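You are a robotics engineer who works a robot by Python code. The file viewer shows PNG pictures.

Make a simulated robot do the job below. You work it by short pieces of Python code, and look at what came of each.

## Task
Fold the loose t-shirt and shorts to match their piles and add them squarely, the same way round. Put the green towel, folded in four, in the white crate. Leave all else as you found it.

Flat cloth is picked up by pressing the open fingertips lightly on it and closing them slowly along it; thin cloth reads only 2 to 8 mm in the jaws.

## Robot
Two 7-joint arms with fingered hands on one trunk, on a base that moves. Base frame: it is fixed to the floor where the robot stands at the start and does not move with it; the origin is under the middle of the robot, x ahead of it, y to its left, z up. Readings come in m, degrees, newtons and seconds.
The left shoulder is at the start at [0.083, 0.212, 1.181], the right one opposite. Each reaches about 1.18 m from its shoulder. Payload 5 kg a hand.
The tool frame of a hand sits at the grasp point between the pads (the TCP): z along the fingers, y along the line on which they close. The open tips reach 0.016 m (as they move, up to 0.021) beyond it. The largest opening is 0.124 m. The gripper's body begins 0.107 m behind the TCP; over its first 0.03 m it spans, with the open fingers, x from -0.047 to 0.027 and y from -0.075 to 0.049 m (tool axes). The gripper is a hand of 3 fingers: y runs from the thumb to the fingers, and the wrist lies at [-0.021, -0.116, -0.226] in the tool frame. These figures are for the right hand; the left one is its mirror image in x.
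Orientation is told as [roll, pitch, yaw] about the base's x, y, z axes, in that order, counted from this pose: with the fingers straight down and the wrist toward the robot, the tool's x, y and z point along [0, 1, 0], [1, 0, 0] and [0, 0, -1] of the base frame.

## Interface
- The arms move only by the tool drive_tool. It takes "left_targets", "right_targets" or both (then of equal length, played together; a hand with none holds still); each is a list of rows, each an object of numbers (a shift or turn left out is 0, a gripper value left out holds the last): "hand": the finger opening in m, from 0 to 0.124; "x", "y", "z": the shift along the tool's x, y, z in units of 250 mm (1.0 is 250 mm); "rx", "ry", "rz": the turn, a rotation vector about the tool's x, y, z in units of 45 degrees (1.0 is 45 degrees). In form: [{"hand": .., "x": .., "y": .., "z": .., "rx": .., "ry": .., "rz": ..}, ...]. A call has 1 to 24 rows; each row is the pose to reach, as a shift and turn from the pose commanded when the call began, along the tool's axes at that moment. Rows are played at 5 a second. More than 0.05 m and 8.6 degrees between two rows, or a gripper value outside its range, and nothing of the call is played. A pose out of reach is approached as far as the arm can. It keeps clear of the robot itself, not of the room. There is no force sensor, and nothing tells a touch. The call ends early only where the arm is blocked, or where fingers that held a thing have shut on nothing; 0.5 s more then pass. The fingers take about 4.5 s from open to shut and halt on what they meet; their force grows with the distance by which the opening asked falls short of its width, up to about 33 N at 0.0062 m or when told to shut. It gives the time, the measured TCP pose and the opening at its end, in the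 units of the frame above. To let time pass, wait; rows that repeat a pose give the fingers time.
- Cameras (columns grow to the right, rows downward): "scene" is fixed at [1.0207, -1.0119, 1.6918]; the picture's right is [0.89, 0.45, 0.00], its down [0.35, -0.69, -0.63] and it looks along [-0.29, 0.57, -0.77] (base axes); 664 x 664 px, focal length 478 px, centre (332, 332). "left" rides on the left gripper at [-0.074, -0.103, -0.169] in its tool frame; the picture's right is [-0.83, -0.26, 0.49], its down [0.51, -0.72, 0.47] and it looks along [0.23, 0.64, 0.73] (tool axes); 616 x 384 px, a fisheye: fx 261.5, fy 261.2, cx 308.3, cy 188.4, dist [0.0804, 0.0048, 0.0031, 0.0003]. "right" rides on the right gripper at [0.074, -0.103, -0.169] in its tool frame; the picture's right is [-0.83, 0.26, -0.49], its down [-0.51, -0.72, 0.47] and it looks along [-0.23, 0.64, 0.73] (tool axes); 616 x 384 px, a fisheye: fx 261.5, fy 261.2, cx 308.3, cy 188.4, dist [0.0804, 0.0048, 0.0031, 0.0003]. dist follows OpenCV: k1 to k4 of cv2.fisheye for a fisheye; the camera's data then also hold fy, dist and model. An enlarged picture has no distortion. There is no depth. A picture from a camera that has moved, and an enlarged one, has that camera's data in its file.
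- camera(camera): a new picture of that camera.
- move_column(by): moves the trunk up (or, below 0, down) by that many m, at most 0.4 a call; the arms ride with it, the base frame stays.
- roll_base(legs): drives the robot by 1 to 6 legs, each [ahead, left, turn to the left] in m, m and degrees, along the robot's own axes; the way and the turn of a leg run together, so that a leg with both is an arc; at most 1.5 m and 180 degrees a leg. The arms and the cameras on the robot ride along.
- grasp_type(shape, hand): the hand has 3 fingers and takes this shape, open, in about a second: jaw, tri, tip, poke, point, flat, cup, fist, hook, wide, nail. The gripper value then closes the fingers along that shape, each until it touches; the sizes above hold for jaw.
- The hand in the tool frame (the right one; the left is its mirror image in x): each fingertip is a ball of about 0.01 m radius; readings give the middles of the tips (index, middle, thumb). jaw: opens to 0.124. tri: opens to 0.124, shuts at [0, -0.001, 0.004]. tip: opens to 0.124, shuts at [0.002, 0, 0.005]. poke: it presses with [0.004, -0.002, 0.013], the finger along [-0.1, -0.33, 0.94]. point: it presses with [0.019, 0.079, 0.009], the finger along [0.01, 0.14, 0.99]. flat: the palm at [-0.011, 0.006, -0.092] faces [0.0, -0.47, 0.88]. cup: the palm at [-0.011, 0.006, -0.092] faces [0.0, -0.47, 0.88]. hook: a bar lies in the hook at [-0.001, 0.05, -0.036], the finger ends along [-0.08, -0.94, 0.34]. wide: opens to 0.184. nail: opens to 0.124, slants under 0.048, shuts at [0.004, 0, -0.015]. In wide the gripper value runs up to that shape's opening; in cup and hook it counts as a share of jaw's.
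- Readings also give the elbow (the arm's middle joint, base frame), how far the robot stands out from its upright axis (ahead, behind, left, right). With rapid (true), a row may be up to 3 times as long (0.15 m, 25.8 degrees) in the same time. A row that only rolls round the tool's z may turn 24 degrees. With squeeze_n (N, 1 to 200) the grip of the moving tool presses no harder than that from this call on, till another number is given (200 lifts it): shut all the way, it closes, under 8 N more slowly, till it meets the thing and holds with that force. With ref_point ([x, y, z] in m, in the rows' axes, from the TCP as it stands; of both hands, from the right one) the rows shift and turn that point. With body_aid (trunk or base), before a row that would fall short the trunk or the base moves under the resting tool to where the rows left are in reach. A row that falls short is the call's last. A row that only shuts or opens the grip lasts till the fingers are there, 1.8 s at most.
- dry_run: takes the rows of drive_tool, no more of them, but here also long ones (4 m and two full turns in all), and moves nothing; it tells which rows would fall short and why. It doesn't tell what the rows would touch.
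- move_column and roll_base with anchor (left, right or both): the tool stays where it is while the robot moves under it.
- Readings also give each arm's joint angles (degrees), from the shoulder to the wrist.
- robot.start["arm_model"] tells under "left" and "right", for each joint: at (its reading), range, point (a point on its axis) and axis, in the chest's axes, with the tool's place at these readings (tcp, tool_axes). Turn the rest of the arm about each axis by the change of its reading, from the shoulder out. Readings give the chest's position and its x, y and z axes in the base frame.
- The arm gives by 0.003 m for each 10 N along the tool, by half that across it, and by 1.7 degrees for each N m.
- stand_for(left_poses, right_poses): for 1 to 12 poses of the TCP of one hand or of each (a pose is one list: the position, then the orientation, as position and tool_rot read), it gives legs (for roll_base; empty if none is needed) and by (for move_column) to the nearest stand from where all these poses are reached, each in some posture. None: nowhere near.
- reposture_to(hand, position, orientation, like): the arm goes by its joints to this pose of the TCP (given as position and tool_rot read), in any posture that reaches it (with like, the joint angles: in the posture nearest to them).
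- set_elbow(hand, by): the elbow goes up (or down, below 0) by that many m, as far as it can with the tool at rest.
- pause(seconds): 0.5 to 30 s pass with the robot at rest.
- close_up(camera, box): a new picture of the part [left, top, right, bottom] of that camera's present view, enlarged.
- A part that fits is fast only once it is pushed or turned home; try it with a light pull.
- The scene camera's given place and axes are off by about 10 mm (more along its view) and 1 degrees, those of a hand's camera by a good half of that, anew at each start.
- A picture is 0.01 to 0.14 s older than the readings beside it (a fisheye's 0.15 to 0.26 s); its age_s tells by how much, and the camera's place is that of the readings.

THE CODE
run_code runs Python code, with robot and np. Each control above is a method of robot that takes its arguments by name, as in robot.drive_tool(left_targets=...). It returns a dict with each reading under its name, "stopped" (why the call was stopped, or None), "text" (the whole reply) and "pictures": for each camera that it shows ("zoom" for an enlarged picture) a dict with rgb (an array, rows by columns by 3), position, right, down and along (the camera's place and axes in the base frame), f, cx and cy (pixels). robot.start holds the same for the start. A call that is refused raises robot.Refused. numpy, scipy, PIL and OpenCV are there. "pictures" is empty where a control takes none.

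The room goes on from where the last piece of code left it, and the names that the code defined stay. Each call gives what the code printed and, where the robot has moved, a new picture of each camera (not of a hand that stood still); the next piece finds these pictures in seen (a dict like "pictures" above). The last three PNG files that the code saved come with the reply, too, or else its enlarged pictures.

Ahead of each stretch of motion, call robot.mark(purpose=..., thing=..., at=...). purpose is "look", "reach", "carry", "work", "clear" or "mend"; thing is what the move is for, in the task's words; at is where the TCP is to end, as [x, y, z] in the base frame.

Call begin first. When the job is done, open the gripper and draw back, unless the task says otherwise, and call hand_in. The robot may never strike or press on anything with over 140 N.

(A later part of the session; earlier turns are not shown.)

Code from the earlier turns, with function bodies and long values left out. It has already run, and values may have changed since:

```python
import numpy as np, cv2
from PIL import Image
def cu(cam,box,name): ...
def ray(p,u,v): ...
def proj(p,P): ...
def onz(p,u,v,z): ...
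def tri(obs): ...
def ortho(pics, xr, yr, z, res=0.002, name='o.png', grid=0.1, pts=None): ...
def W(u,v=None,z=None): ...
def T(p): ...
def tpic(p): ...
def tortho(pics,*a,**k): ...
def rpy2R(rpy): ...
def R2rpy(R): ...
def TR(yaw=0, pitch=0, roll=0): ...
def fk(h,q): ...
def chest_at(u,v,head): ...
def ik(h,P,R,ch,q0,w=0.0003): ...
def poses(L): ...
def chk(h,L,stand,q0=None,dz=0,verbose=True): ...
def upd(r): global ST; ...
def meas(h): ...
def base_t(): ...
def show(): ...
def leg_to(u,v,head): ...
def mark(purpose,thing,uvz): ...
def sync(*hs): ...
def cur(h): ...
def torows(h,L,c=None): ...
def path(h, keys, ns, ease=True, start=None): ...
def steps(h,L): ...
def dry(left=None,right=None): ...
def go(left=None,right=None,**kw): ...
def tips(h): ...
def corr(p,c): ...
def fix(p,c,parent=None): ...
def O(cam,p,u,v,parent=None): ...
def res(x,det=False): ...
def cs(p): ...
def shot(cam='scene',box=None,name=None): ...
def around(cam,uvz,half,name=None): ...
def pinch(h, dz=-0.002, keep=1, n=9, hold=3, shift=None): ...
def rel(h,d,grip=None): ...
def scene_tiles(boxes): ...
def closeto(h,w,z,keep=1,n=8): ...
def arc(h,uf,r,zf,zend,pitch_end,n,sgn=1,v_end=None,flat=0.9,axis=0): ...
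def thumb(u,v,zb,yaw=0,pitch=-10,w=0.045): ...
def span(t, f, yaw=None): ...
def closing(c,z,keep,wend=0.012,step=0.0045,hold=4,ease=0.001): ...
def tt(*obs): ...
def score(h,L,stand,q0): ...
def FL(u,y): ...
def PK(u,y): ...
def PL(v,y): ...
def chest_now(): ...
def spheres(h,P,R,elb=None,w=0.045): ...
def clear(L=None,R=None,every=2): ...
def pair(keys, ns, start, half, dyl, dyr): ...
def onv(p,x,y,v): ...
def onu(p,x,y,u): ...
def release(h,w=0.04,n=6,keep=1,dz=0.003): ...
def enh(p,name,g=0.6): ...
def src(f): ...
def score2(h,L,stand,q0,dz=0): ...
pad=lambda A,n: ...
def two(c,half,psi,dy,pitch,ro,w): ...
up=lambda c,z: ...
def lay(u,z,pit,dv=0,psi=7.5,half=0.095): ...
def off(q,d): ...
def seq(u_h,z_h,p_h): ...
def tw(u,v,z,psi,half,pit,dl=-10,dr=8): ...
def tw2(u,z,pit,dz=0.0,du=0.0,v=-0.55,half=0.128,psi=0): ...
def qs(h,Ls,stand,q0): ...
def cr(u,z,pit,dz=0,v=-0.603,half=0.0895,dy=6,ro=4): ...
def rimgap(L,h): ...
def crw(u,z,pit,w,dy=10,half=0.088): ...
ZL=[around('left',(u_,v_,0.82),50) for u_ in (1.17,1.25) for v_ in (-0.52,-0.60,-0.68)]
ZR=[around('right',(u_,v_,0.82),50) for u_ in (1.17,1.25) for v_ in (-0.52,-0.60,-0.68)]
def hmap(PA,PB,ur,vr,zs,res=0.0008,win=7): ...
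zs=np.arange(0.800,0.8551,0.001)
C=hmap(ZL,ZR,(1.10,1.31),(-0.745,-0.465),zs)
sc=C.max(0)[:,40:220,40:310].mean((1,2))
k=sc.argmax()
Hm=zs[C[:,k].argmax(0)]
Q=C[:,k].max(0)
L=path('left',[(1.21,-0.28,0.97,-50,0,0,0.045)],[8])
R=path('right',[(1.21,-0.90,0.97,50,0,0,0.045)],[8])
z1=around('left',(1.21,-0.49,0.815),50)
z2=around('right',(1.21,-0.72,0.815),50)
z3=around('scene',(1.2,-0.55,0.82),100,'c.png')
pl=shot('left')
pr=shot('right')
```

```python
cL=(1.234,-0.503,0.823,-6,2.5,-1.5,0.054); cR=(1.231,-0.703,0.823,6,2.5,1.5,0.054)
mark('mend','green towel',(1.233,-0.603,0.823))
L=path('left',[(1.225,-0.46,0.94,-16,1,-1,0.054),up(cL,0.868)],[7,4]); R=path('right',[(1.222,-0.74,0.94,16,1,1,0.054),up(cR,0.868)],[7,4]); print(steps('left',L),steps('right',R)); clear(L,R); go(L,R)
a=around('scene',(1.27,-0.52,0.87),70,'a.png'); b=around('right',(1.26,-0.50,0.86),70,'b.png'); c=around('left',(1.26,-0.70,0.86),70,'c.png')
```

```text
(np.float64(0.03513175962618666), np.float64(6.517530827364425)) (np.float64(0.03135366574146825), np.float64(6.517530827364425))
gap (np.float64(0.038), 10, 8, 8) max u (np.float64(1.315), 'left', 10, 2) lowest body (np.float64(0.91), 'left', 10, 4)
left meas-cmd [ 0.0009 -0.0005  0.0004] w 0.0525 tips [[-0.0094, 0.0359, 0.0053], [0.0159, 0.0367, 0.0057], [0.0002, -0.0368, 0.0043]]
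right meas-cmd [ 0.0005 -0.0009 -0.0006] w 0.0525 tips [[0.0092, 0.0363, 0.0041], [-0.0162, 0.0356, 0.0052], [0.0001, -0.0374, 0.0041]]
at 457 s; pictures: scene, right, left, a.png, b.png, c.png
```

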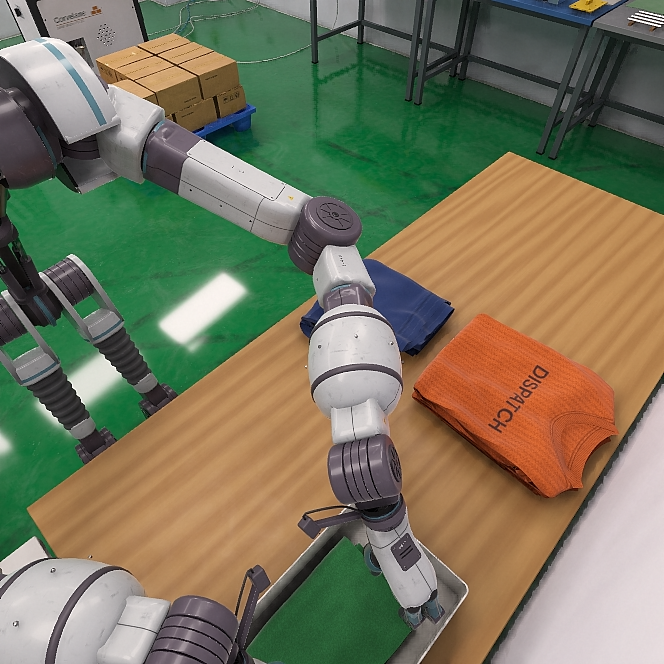

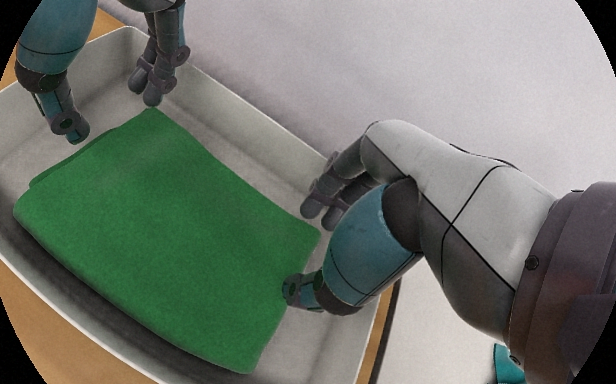

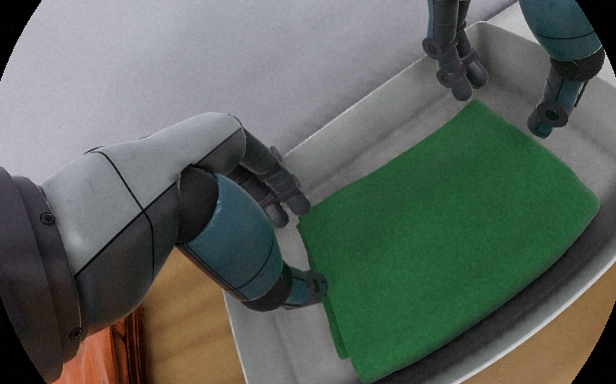

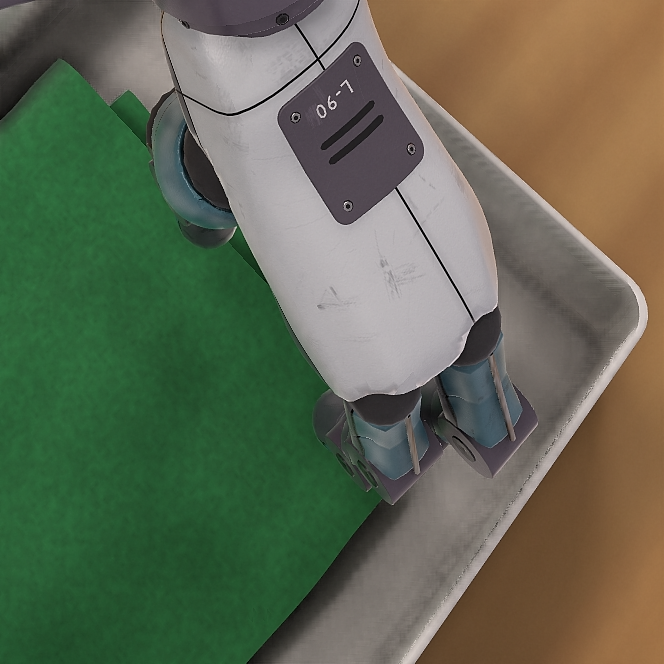

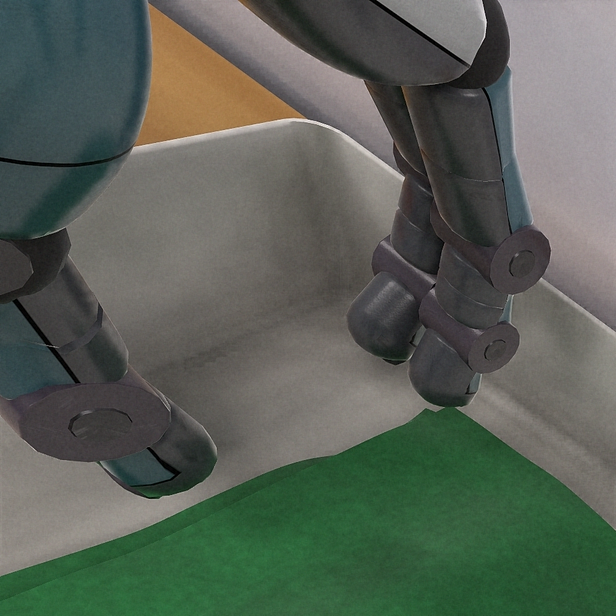

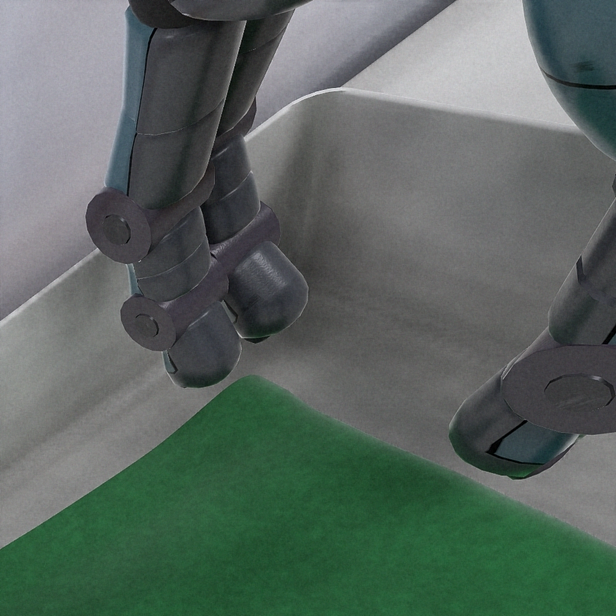

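```python
L=path('left',[cL],[6]); R=path('right',[cR],[6]); go(L,R,squeeze_n=14)
devs={h:(T(meas(h)[0])-cur(h)[:3])[2] for h in ('left','right')}; print(devs)
def cl(c,dev):
    z0=c[2]+np.clip(dev-0.003,-0.002,0.004)
    A=closing(c,z0,-1,wend=0.02,step=0.004,hold=4); A[:,2]=z0+np.interp(A[:,6],[0.02,0.035],[0.002,0]); return A
go(cl(cL,devs['left']),cl(cR,devs['right']))
L=path('left',[rel('left',(0.0,0,0.065))],[5]); R=path('right',[rel('right',(0.0,0,0.065))],[5]); go(L,R)
a=enh(around('scene',(1.22,-0.52,0.85),80),'a.png'); b=enh(around('right',(1.22,-0.50,0.85),90),'b.png'); c=enh(around('left',(1.22,-0.62,0.85),130),'c.png')
```

```text
left meas-cmd [ 0.0004 -0.0006  0.0033] w 0.0536 tips [[-0.0094, 0.0359, 0.0053], [0.0161, 0.0354, 0.0055], [0.0002, -0.0368, 0.0043]]
right meas-cmd [-0.     -0.0005  0.002 ] w 0.0531 tips [[0.0082, 0.0353, 0.0054], [-0.0162, 0.0356, 0.0052], [0.0001, -0.0374, 0.0041]]
{'left': np.float64(0.0033000000000000806), 'right': np.float64(0.0020000000000000018)}
left meas-cmd [ 0.0005 -0.001   0.0024] w 0.0158 tips [[-0.0091, 0.0181, 0.0051], [0.0158, 0.0171, 0.0034], [-0.001, -0.0133, 0.0018]]
right meas-cmd [0.0002 0.0008 0.0013] w 0.0206 tips [[0.0077, 0.0179, 0.003], [-0.016, 0.0176, 0.0035], [0.0026, -0.0151, 0.0016]]
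left meas-cmd [ 0.0008 -0.0011  0.0008] w 0.0153 tips [[-0.0091, 0.0181, 0.0051], [0.0157, 0.0157, 0.0033], [-0.0021, -0.0131, 0.002]]
right meas-cmd [ 0.0011 -0.0001 -0.0006] w 0.0166 tips [[0.0077, 0.0165, 0.0038], [-0.0165, 0.0172, 0.0042], [0.0019, -0.015, 0.0037]]
at 464 s; pictures: scene, right, left, a.png, b.png, c.png
```

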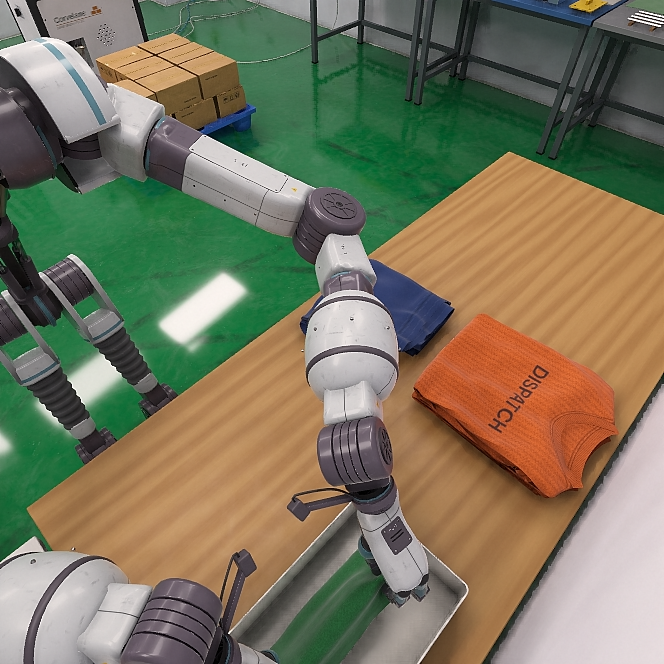

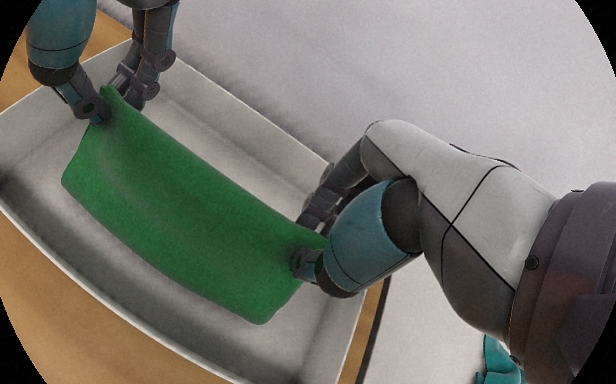

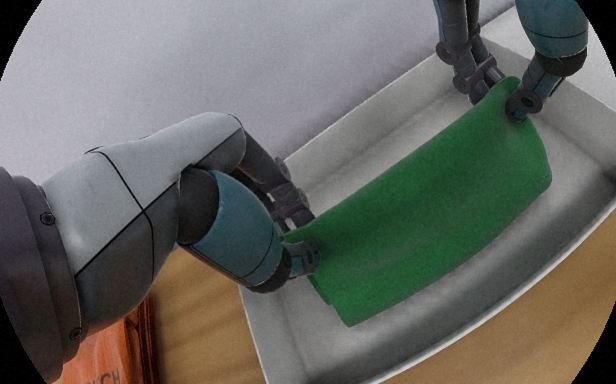

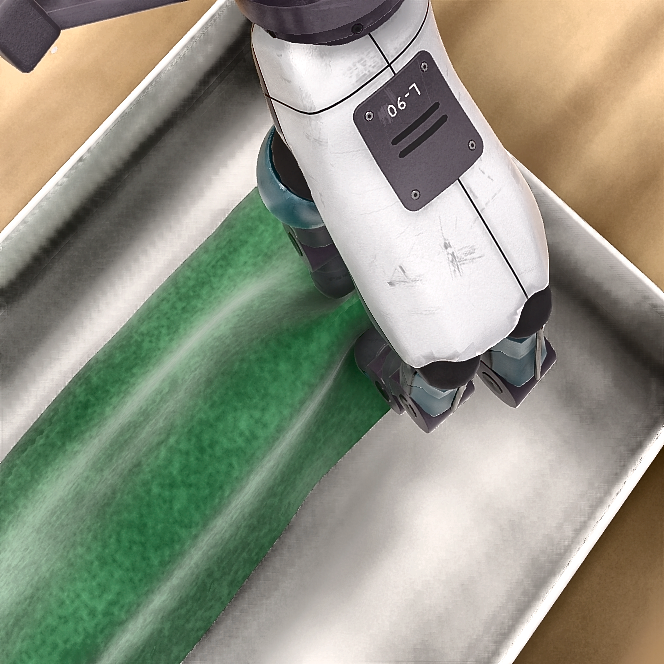

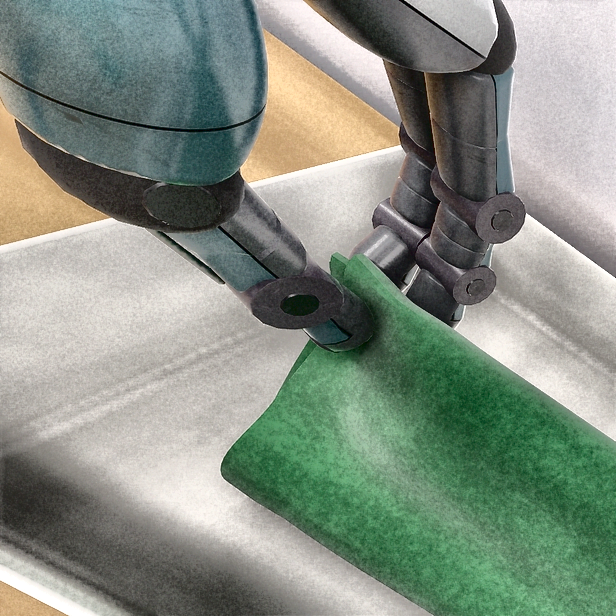

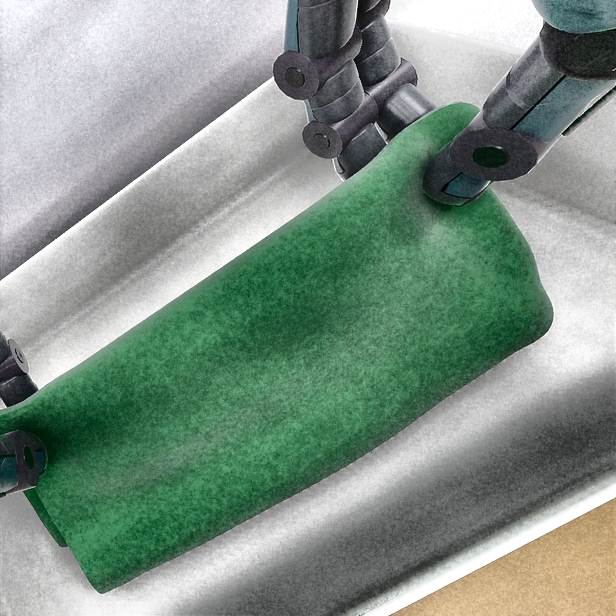

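```python
print(cur('left'),cur('right'))
def cz(u,z,pit,du=0,dz=0,dv=0):
    return np.array((u,-0.501+dv,z,-6,pit,-1.5,0)),np.array((u-0.003+du,-0.705+dv,z+dz,6,pit,1.5,0))
K=[cz(1.235,0.97,-3),cz(1.262,1.075,-12)]
L=path('left',[k[0] for k in K],[5,6]); R=path('right',[k[1] for k in K],[5,6]); clear(L,R); go(L,R)
a=enh(around('scene',(1.25,-0.55,0.95),130),'a.png'); b=enh(shot('left',[250,64,570,384]),'b.png'); c=enh(shot('right',[60,64,380,384]),'c.png')
```

```text
[ 1.2141 -0.5009  0.8903 -6.      2.5    -1.5     0.    ] [ 1.2111 -0.7051  0.889   6.      2.5     1.5     0.    ]
gap (np.float64(0.042), 0, 8, 8) max u (np.float64(1.335), 'left', 10, 2) lowest body (np.float64(0.937), 'right', 0, 4)
left meas-cmd [ 0.001  -0.0004  0.0005] w 0.0151 tips [[-0.0091, 0.0181, 0.0051], [0.0157, 0.0157, 0.0033], [-0.0017, -0.0121, 0.0023]]
right meas-cmd [ 0.0007  0.0001 -0.0011] w 0.0158 tips [[0.0089, 0.0169, 0.004], [-0.0145, 0.0166, 0.0042], [0.0019, -0.015, 0.0037]]
at 468 s; pictures: scene, right, left, a.png, b.png, c.png
```

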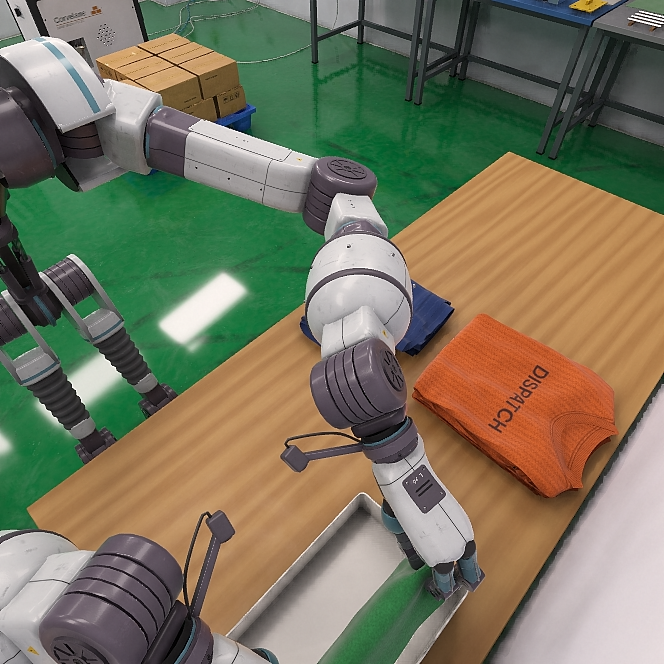

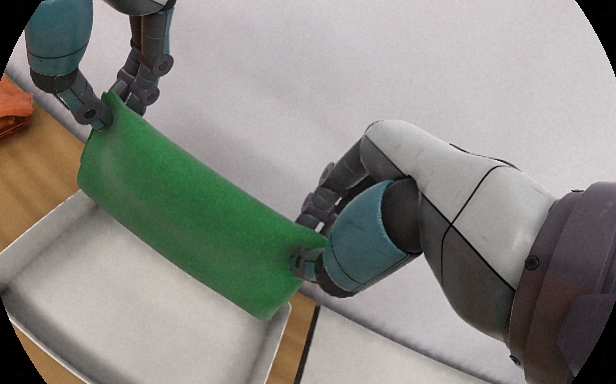

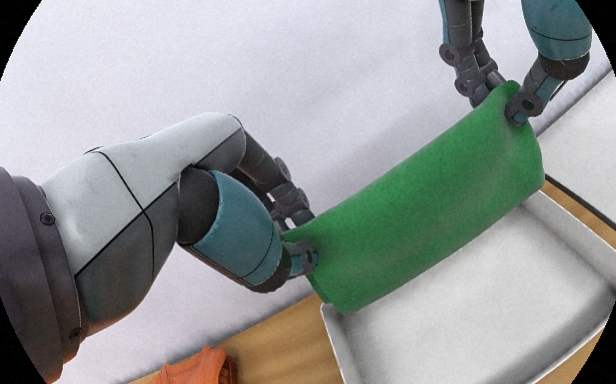

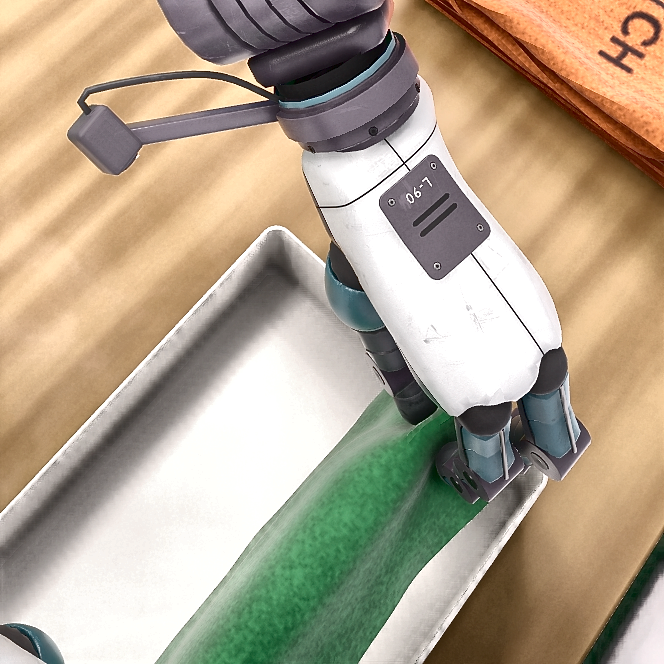

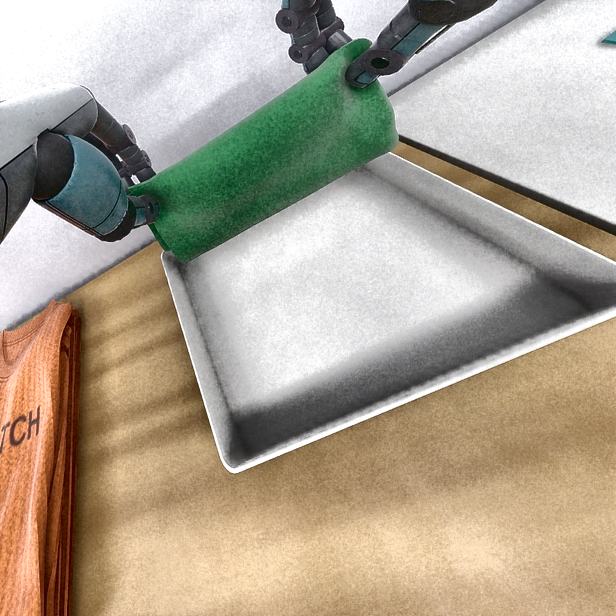

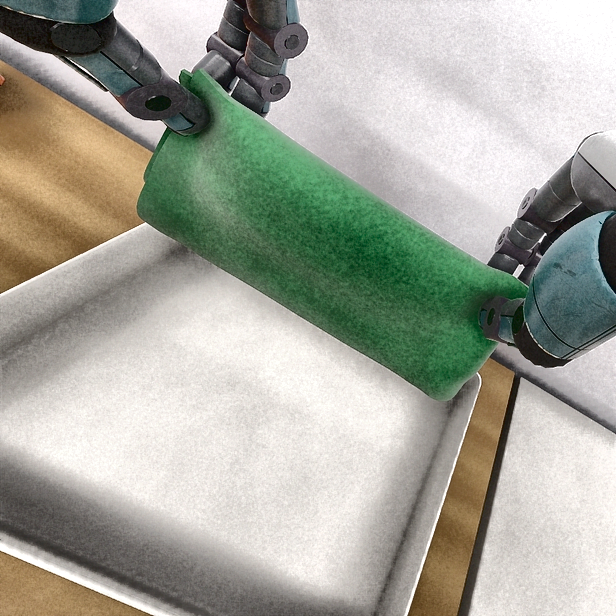

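```python
a=enh(shot('left',[265,205,375,315]),'a.png'); b=enh(shot('right',[60,80,170,190]),'b.png'); c=enh(shot('left',[455,60,565,170]),'c.png')
pl=shot('left'); pr=shot('right')
print(tt((pl,345,314),(pr,80,190)),tt((pl,543,187),(pr,265,320)))
```

```text
(array([ 1.2379, -0.4846,  0.9731]), [0.002, 0.002]) (array([ 1.2276, -0.7197,  0.9848]), [0.0016, 0.0016])
at 468 s; pictures: a.png, b.png, c.png
```

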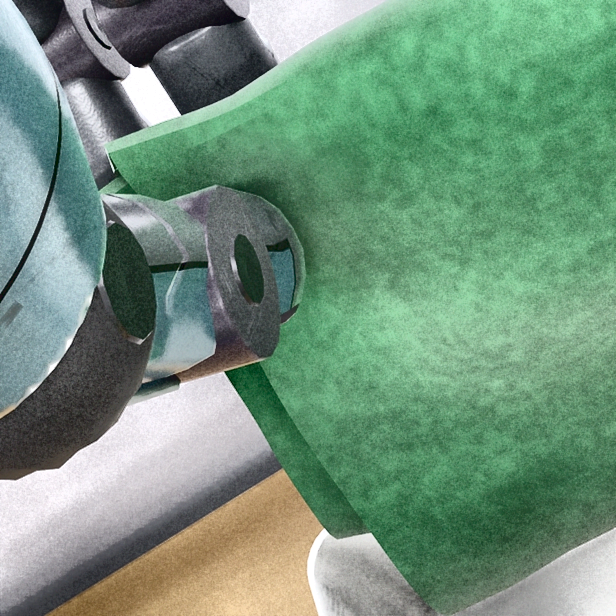

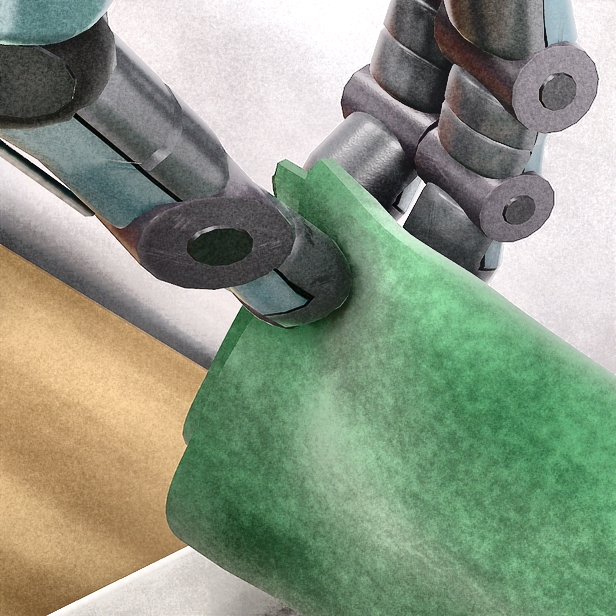

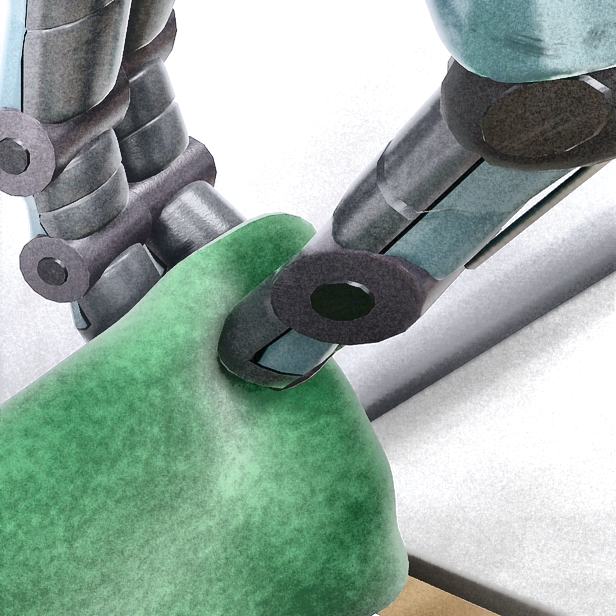

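```python
K=[cz(1.225,0.925,0),cz(1.24,0.868,4)]
L=path('left',[k[0] for k in K],[6,5]); R=path('right',[k[1] for k in K],[6,5]); clear(L,R); go(L,R)
c0=cur('left'); o=c0.copy(); o[6]=0.024
go(np.array([o,o,o,o]),None)
a=enh(around('scene',(1.23,-0.52,0.85),70),'a.png'); b=enh(shot('right',[50,70,190,210]),'b.png'); c=enh(shot('left',[255,195,395,335]),'c.png')
```

```text
gap (np.float64(0.041), 8, 8, 8) max u (np.float64(1.333), 'left', 0, 2) lowest body (np.float64(0.912), 'left', 10, 4)
left meas-cmd [ 0.001  -0.0003  0.    ] w 0.0147 tips [[-0.0083, 0.0167, 0.0049], [0.0157, 0.0157, 0.0033], [-0.0015, -0.0128, 0.002]]
right meas-cmd [ 0.0012 -0.0001  0.0005] w 0.0128 tips [[0.0099, 0.0163, 0.0031], [-0.0161, 0.0132, 0.004], [0.0019, -0.015, 0.0037]]
left meas-cmd [0.0005 0.0007 0.0005] w 0.0233 tips [[-0.0092, 0.0204, 0.0053], [0.0165, 0.0219, 0.0048], [-0.0002, -0.0229, 0.004]]
at 472 s; pictures: scene, right, left, a.png, b.png, c.png
```

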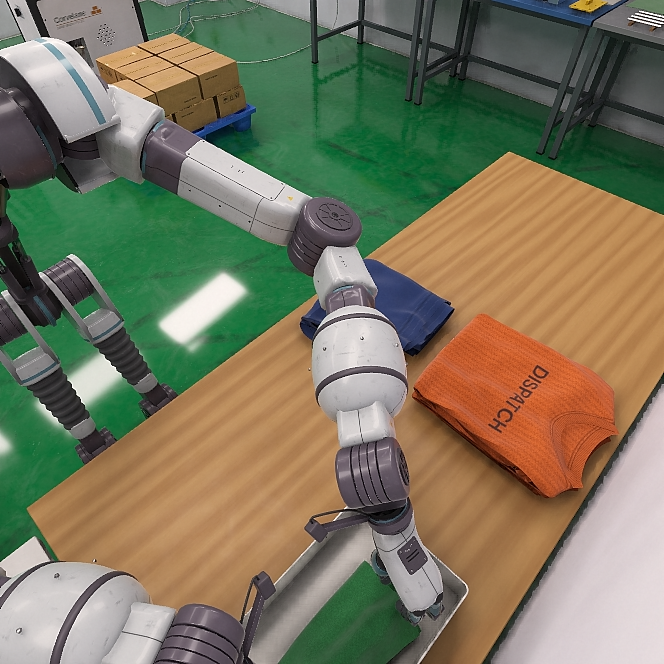

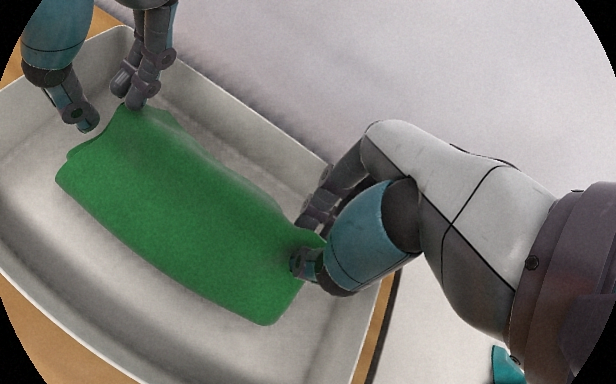

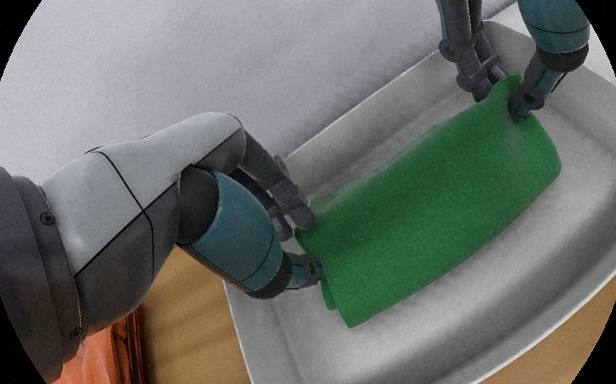

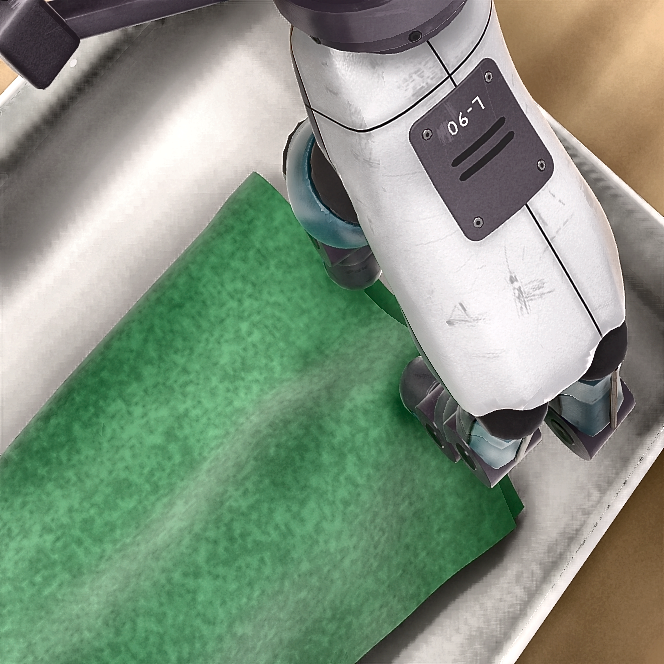

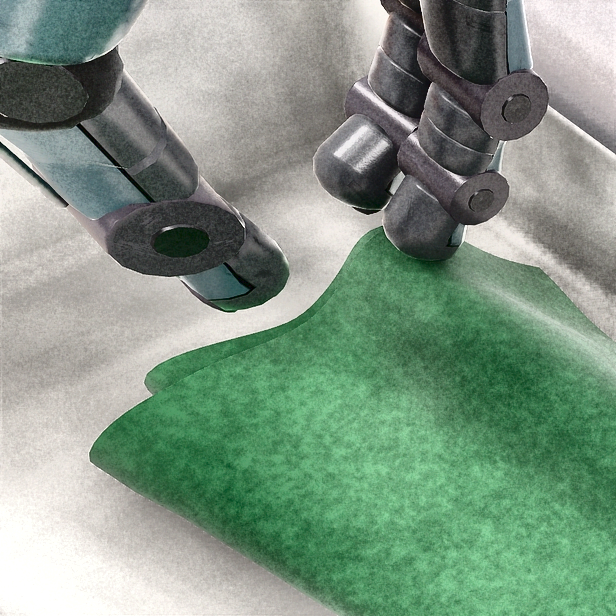

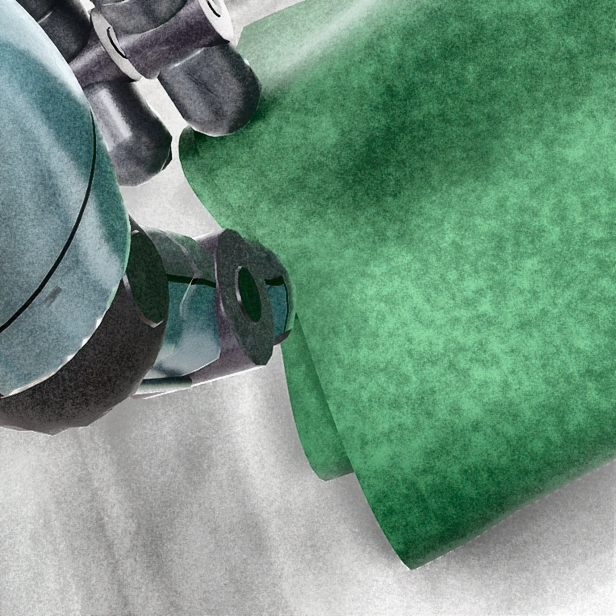

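```python
print('apex',tt((b,378,229),(c,183,132)),'fold',tt((b,90,458),(c,411,569),(a,255,172)),'inner fold',tt((b,145,385),(c,322,480)),'far corner',tt((b,540,268),(a,517,524)))
ZL=[around('left',(u_,v_,0.83),50) for u_ in (1.19,1.27) for v_ in (-0.52,-0.60,-0.68)]
ZR=[around('right',(u_,v_,0.83),50) for u_ in (1.19,1.27) for v_ in (-0.52,-0.60,-0.68)]
zs=np.arange(0.805,0.89,0.001)
C=hmap(ZL,ZR,(1.13,1.31),(-0.70,-0.47),zs,win=5)
sc=C.max(0)[:,40:180,40:240].mean((1,2)); print(sc.round(2)); k=sc.argmax()
Hm=zs[C[:,k].argmax(0)]; Q=C[:,k].max(0)
print('u\\v',np.round(-0.47-0.0008*np.arange(35,260,25),3))
for i in range(20,200,12): print(round(1.31-0.0008*i,3),np.round((Hm[i,35:260:25]-0.8)*1000).astype(int), Q[i,35:260:25].round(1))
Image.fromarray(cv2.resize(cv2.applyColorMap(((Hm-0.805)/0.085*255).astype(np.uint8),cv2.COLORMAP_JET)[...,::-1],None,fx=2,fy=2)).save('a.png')
```

```text
apex (array([ 1.2558, -0.4998,  0.859 ]), [0.0029, 0.0029]) fold (array([ 1.169 , -0.4867,  0.8132]), [0.0022, 0.0035, 0.0051]) inner fold (array([ 1.1914, -0.4828,  0.8209]), [0.0003, 0.0003]) far corner (array([ 1.3034, -0.5084,  0.8152]), [0.0036, 0.0036])
[0.37 0.43 0.56 0.68 0.68 0.6  0.51]
u\v [-0.498 -0.518 -0.538 -0.558 -0.578 -0.598 -0.618 -0.638 -0.658]
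1.294 [46 89 40 34 37 35 40 33 37] [0.4 0.6 0.9 0.9 0.9 0.9 0.9 0.9 0.9]
1.284 [10 59 57 34 49 48 51 35 48] [0.2 0.4 0.9 0.8 0.8 0.9 0.9 0.9 0.8]
1.275 [15 63 68 39 72 44 39 45 43] [0.3 0.6 0.8 0.8 0.7 0.8 0.7 0.9 0.9]
1.265 [62 69 48 47 84 50 54 58 48] [0.6 0.5 0.7 0.8 0.6 0.8 0.7 0.9 0.7]
1.256 [46 59 61 62 62 57 68 64 56] [0.6 0.8 0.7 0.8 0.7 0.7 0.7 0.8 0.4]
1.246 [77 57 59 78 65 69 77 74 54] [0.5 0.8 0.5 0.7 0.8 0.8 0.8 0.6 0.3]
1.236 [74 47 55 61 65 83 89 79 79] [0.7 0.6 0.6 0.7 0.7 0.7 0.7 0.6 0.5]
1.227 [77 37 61 76 60 62 70 75 82] [0.3 0.6 0.4 0.4 0.7 0.7 0.6 0.5 0.7]
1.217 [ 5 33 36 63 72 52 61 18 72] [0.3 0.8 0.7 0.3 0.4 0.7 0.6 0.3 0.7]
1.208 [58 33 33 39 42 46 50 80 60] [0.6 0.7 0.7 0.3 0.8 0.8 0.7 0.4 0.6]
1.198 [34 33 33 36 40 44 46 73 55] [0.6 0.8 0.8 0.5 0.8 0.7 0.6 0.4 0.7]
1.188 [27 32 32 33 37 38 41 44 48] [0.6 0.9 0.7 0.8 0.9 0.8 0.7 0.6 0.6]
1.179 [27 30 29 33 35 36 37 14 37] [0.8 0.9 0.7 0.8 0.8 0.9 0.8 0.5 0.7]
1.169 [ 6 26 12 30  7 31 32 10 31] [0.9 0.9 0.9 0.9 1.  0.9 1.  0.9 1. ]
1.16 [44  6 48 55 27 23 55 64 43] [0.7 0.9 0.9 0.7 0.9 0.9 0.9 0.9 0.8]
at 472 s; pictures: a.png
```

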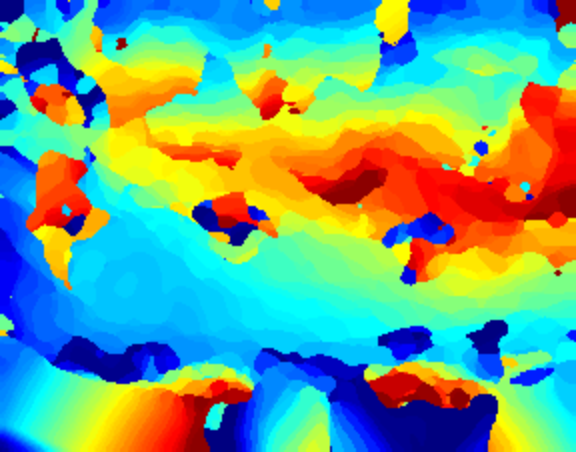

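```python
cL=(1.246,-0.516,0.8445,-8,-3,-3,0.044)
L=path('left',[(1.244,-0.512,0.872,-8,0,-3,0.044),cL],[3,4]); clear(L,None); go(L,None)
Lc=closing(cL,0.8445,0.3,wend=0.018,step=0.006,hold=3); go(Lc,None,squeeze_n=12)
L=path('left',[(1.244,-0.512,0.872,-8,2,-3,0)],[4]); go(L,None)
a=enh(around('scene',(1.23,-0.52,0.85),70),'a.png'); b=enh(shot('right',[50,70,190,210]),'b.png'); c=enh(shot('left',[255,195,395,335]),'c.png')
```

```text
gap (np.float64(0.039), 2, 8, 8) max u (np.float64(1.325), 'left', 6, 2) lowest body (np.float64(0.881), 'left', 6, 4)
left meas-cmd [0.0002 0.0002 0.0004] w 0.0405 tips [[-0.0094, 0.0312, 0.0049], [0.0161, 0.0311, 0.0054], [-0.0002, -0.032, 0.0038]]
left meas-cmd [-0.      0.     -0.0008] w 0.0181 tips [[-0.0086, 0.0134, 0.0028], [0.0161, 0.0149, 0.0033], [-0.001, -0.0093, -0.0007]]
left meas-cmd [0.0004 0.0002 0.0004] w 0.0128 tips [[-0.008, 0.0142, 0.0043], [0.0155, 0.0144, 0.0026], [-0.0012, -0.0084, 0.0008]]
at 477 s; pictures: scene, left, a.png, b.png, c.png
```

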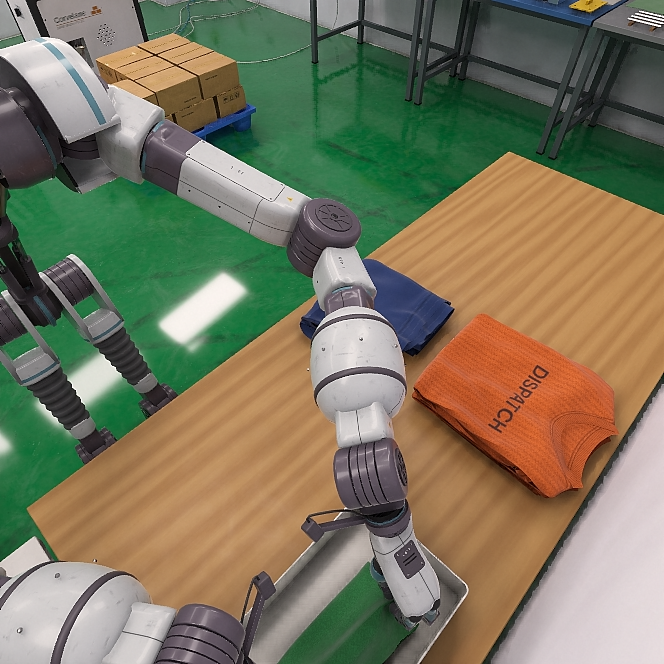

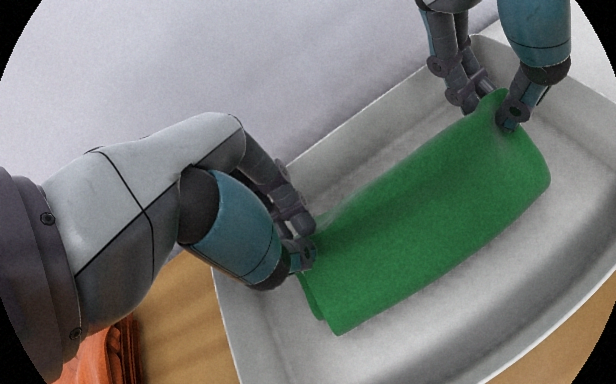

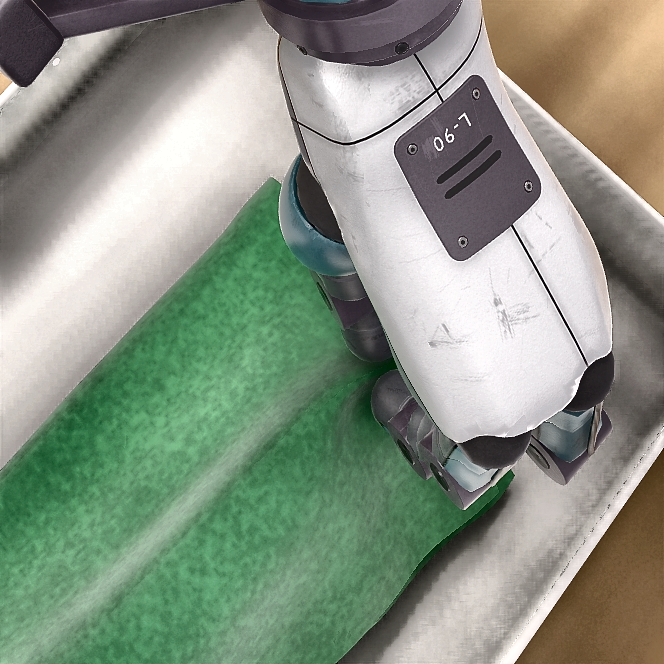

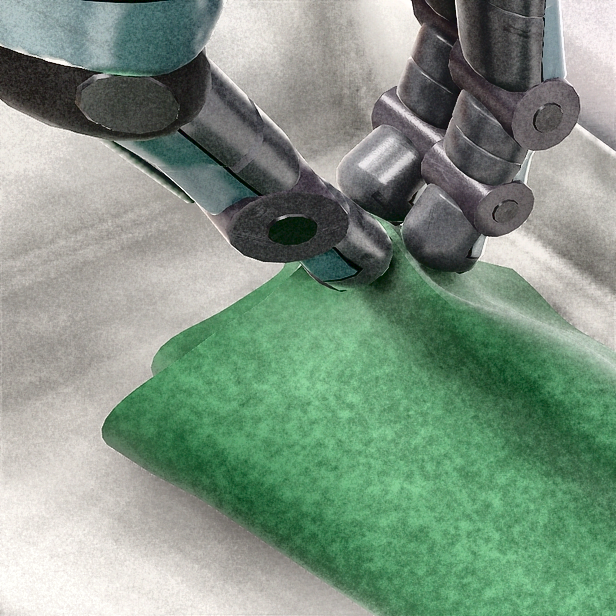

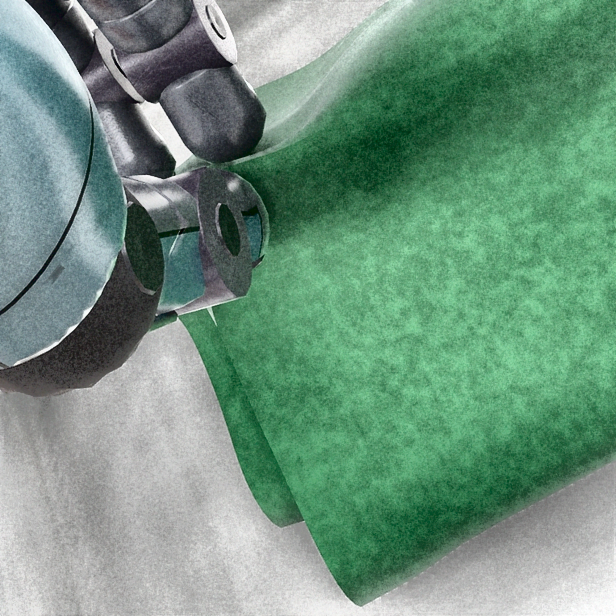

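```python
L=path('left',[(1.232,-0.512,0.886,-8,0,-3,0)],[3]); R=path('right',[(1.228,-0.705,0.872,8,0,3,0)],[3]); clear(L,R); go(L,R)
c0=cur('right'); Rr=path('right',[off(c0,(0,0,0,0,0,0,0.044))],[4],start=off(c0,(0,0,0,0,0,0,0.016)))
go(None,np.r_[Rr,Rr[-1:]])
a=enh(shot('right',[235,185,385,335]),'a.png'); b=enh(shot('left',[420,60,580,220]),'b.png'); c=enh(around('scene',(1.23,-0.55,0.85),90),'c.png')
```

```text
gap (np.float64(0.041), 0, 8, 8) max u (np.float64(1.322), 'left', 0, 2) lowest body (np.float64(0.912), 'right', 0, 4)
left meas-cmd [0.0012 0.0007 0.0004] w 0.0053 tips [[-0.0079, 0.0131, 0.0047], [0.015, 0.0094, 0.0034], [-0.0003, -0.0081, 0.0023]]
right meas-cmd [ 0.0012 -0.0005 -0.0002] w 0.0126 tips [[0.0093, 0.0159, 0.0046], [-0.0165, 0.0157, 0.005], [0.0019, -0.015, 0.0037]]
right meas-cmd [ 0.0011 -0.0005  0.0002] w 0.0433 tips [[0.0076, 0.0319, 0.0056], [-0.0156, 0.0325, 0.0048], [-0.0001, -0.0318, 0.004]]
at 481 s; pictures: scene, right, left, a.png, b.png, c.png
```

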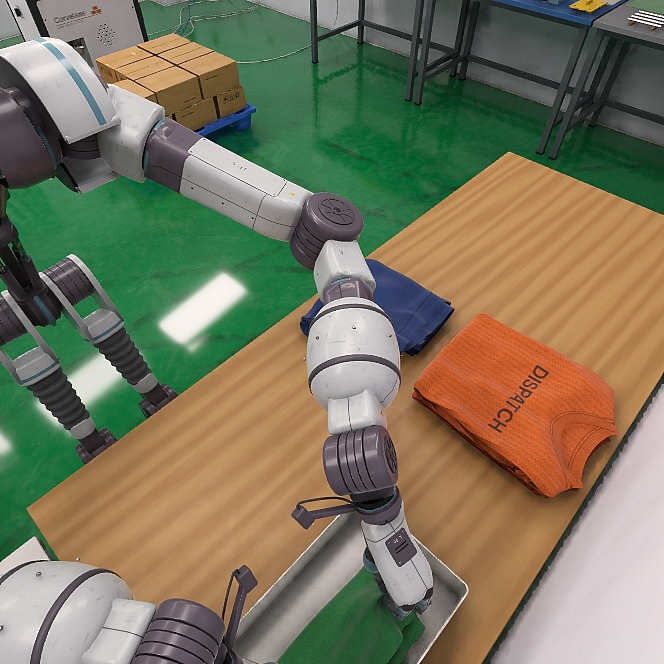

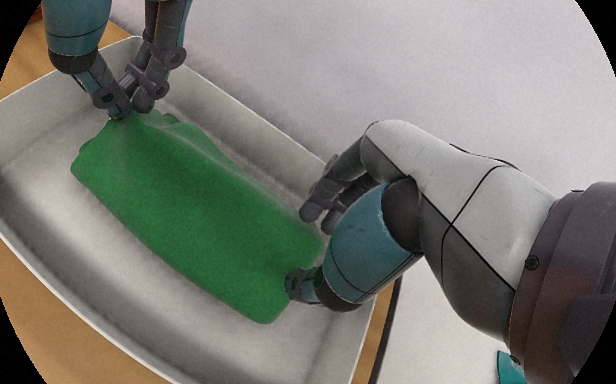

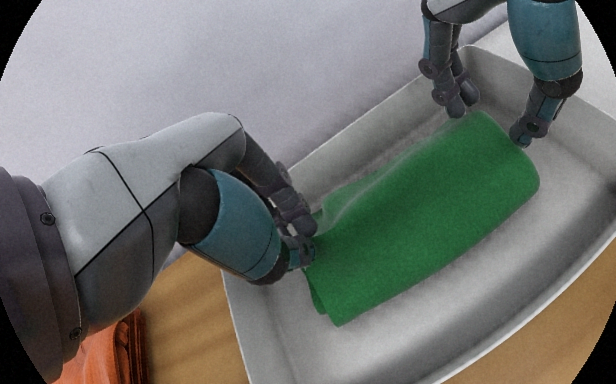

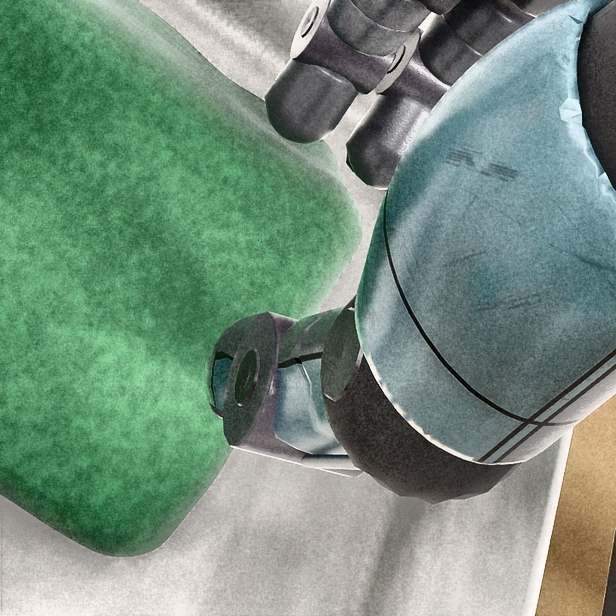

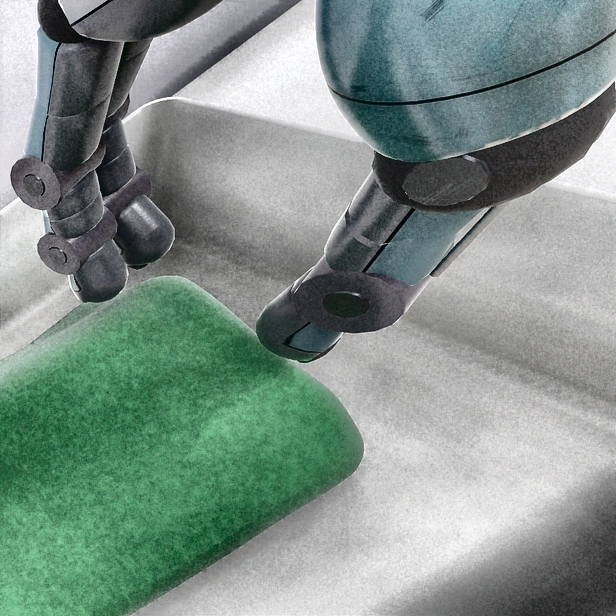

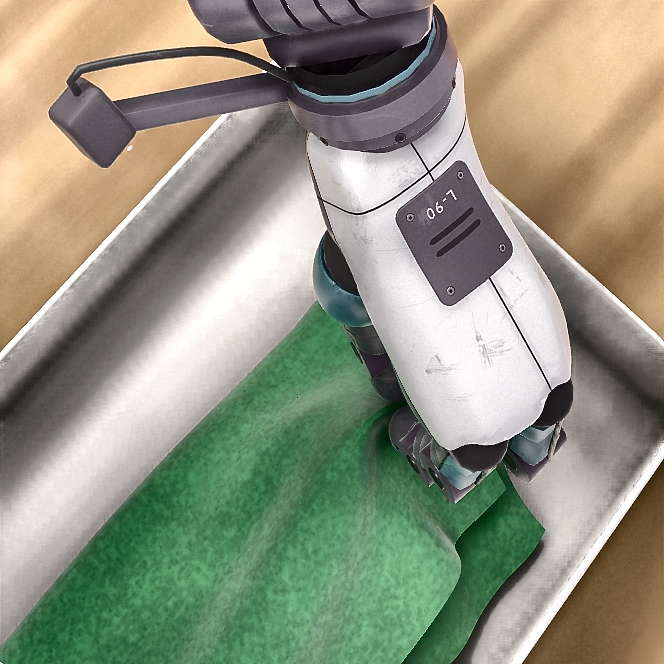

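```python
print('R apex',tt((a,358,225),(b,165,277)),'R fold',tt((a,135,555),(b,362,455)))
d=enh(shot('right',[60,85,200,225]),'a.png'); e=enh(shot('left',[270,190,410,330]),'b.png')
print('inner corner',T(onz(c,544,530,0.815)).round(3),'outer corner',T(onz(c,505,492,0.835)).round(3))
```

```text
R apex (array([ 1.2589, -0.7263,  0.8457]), [0.0012, 0.0012]) R fold (array([ 1.1704, -0.7173,  0.822 ]), [0.0004, 0.0004])
inner corner [ 1.302 -0.492  0.815] outer corner [ 1.281 -0.496  0.835]
at 481 s; pictures: a.png, b.png
```

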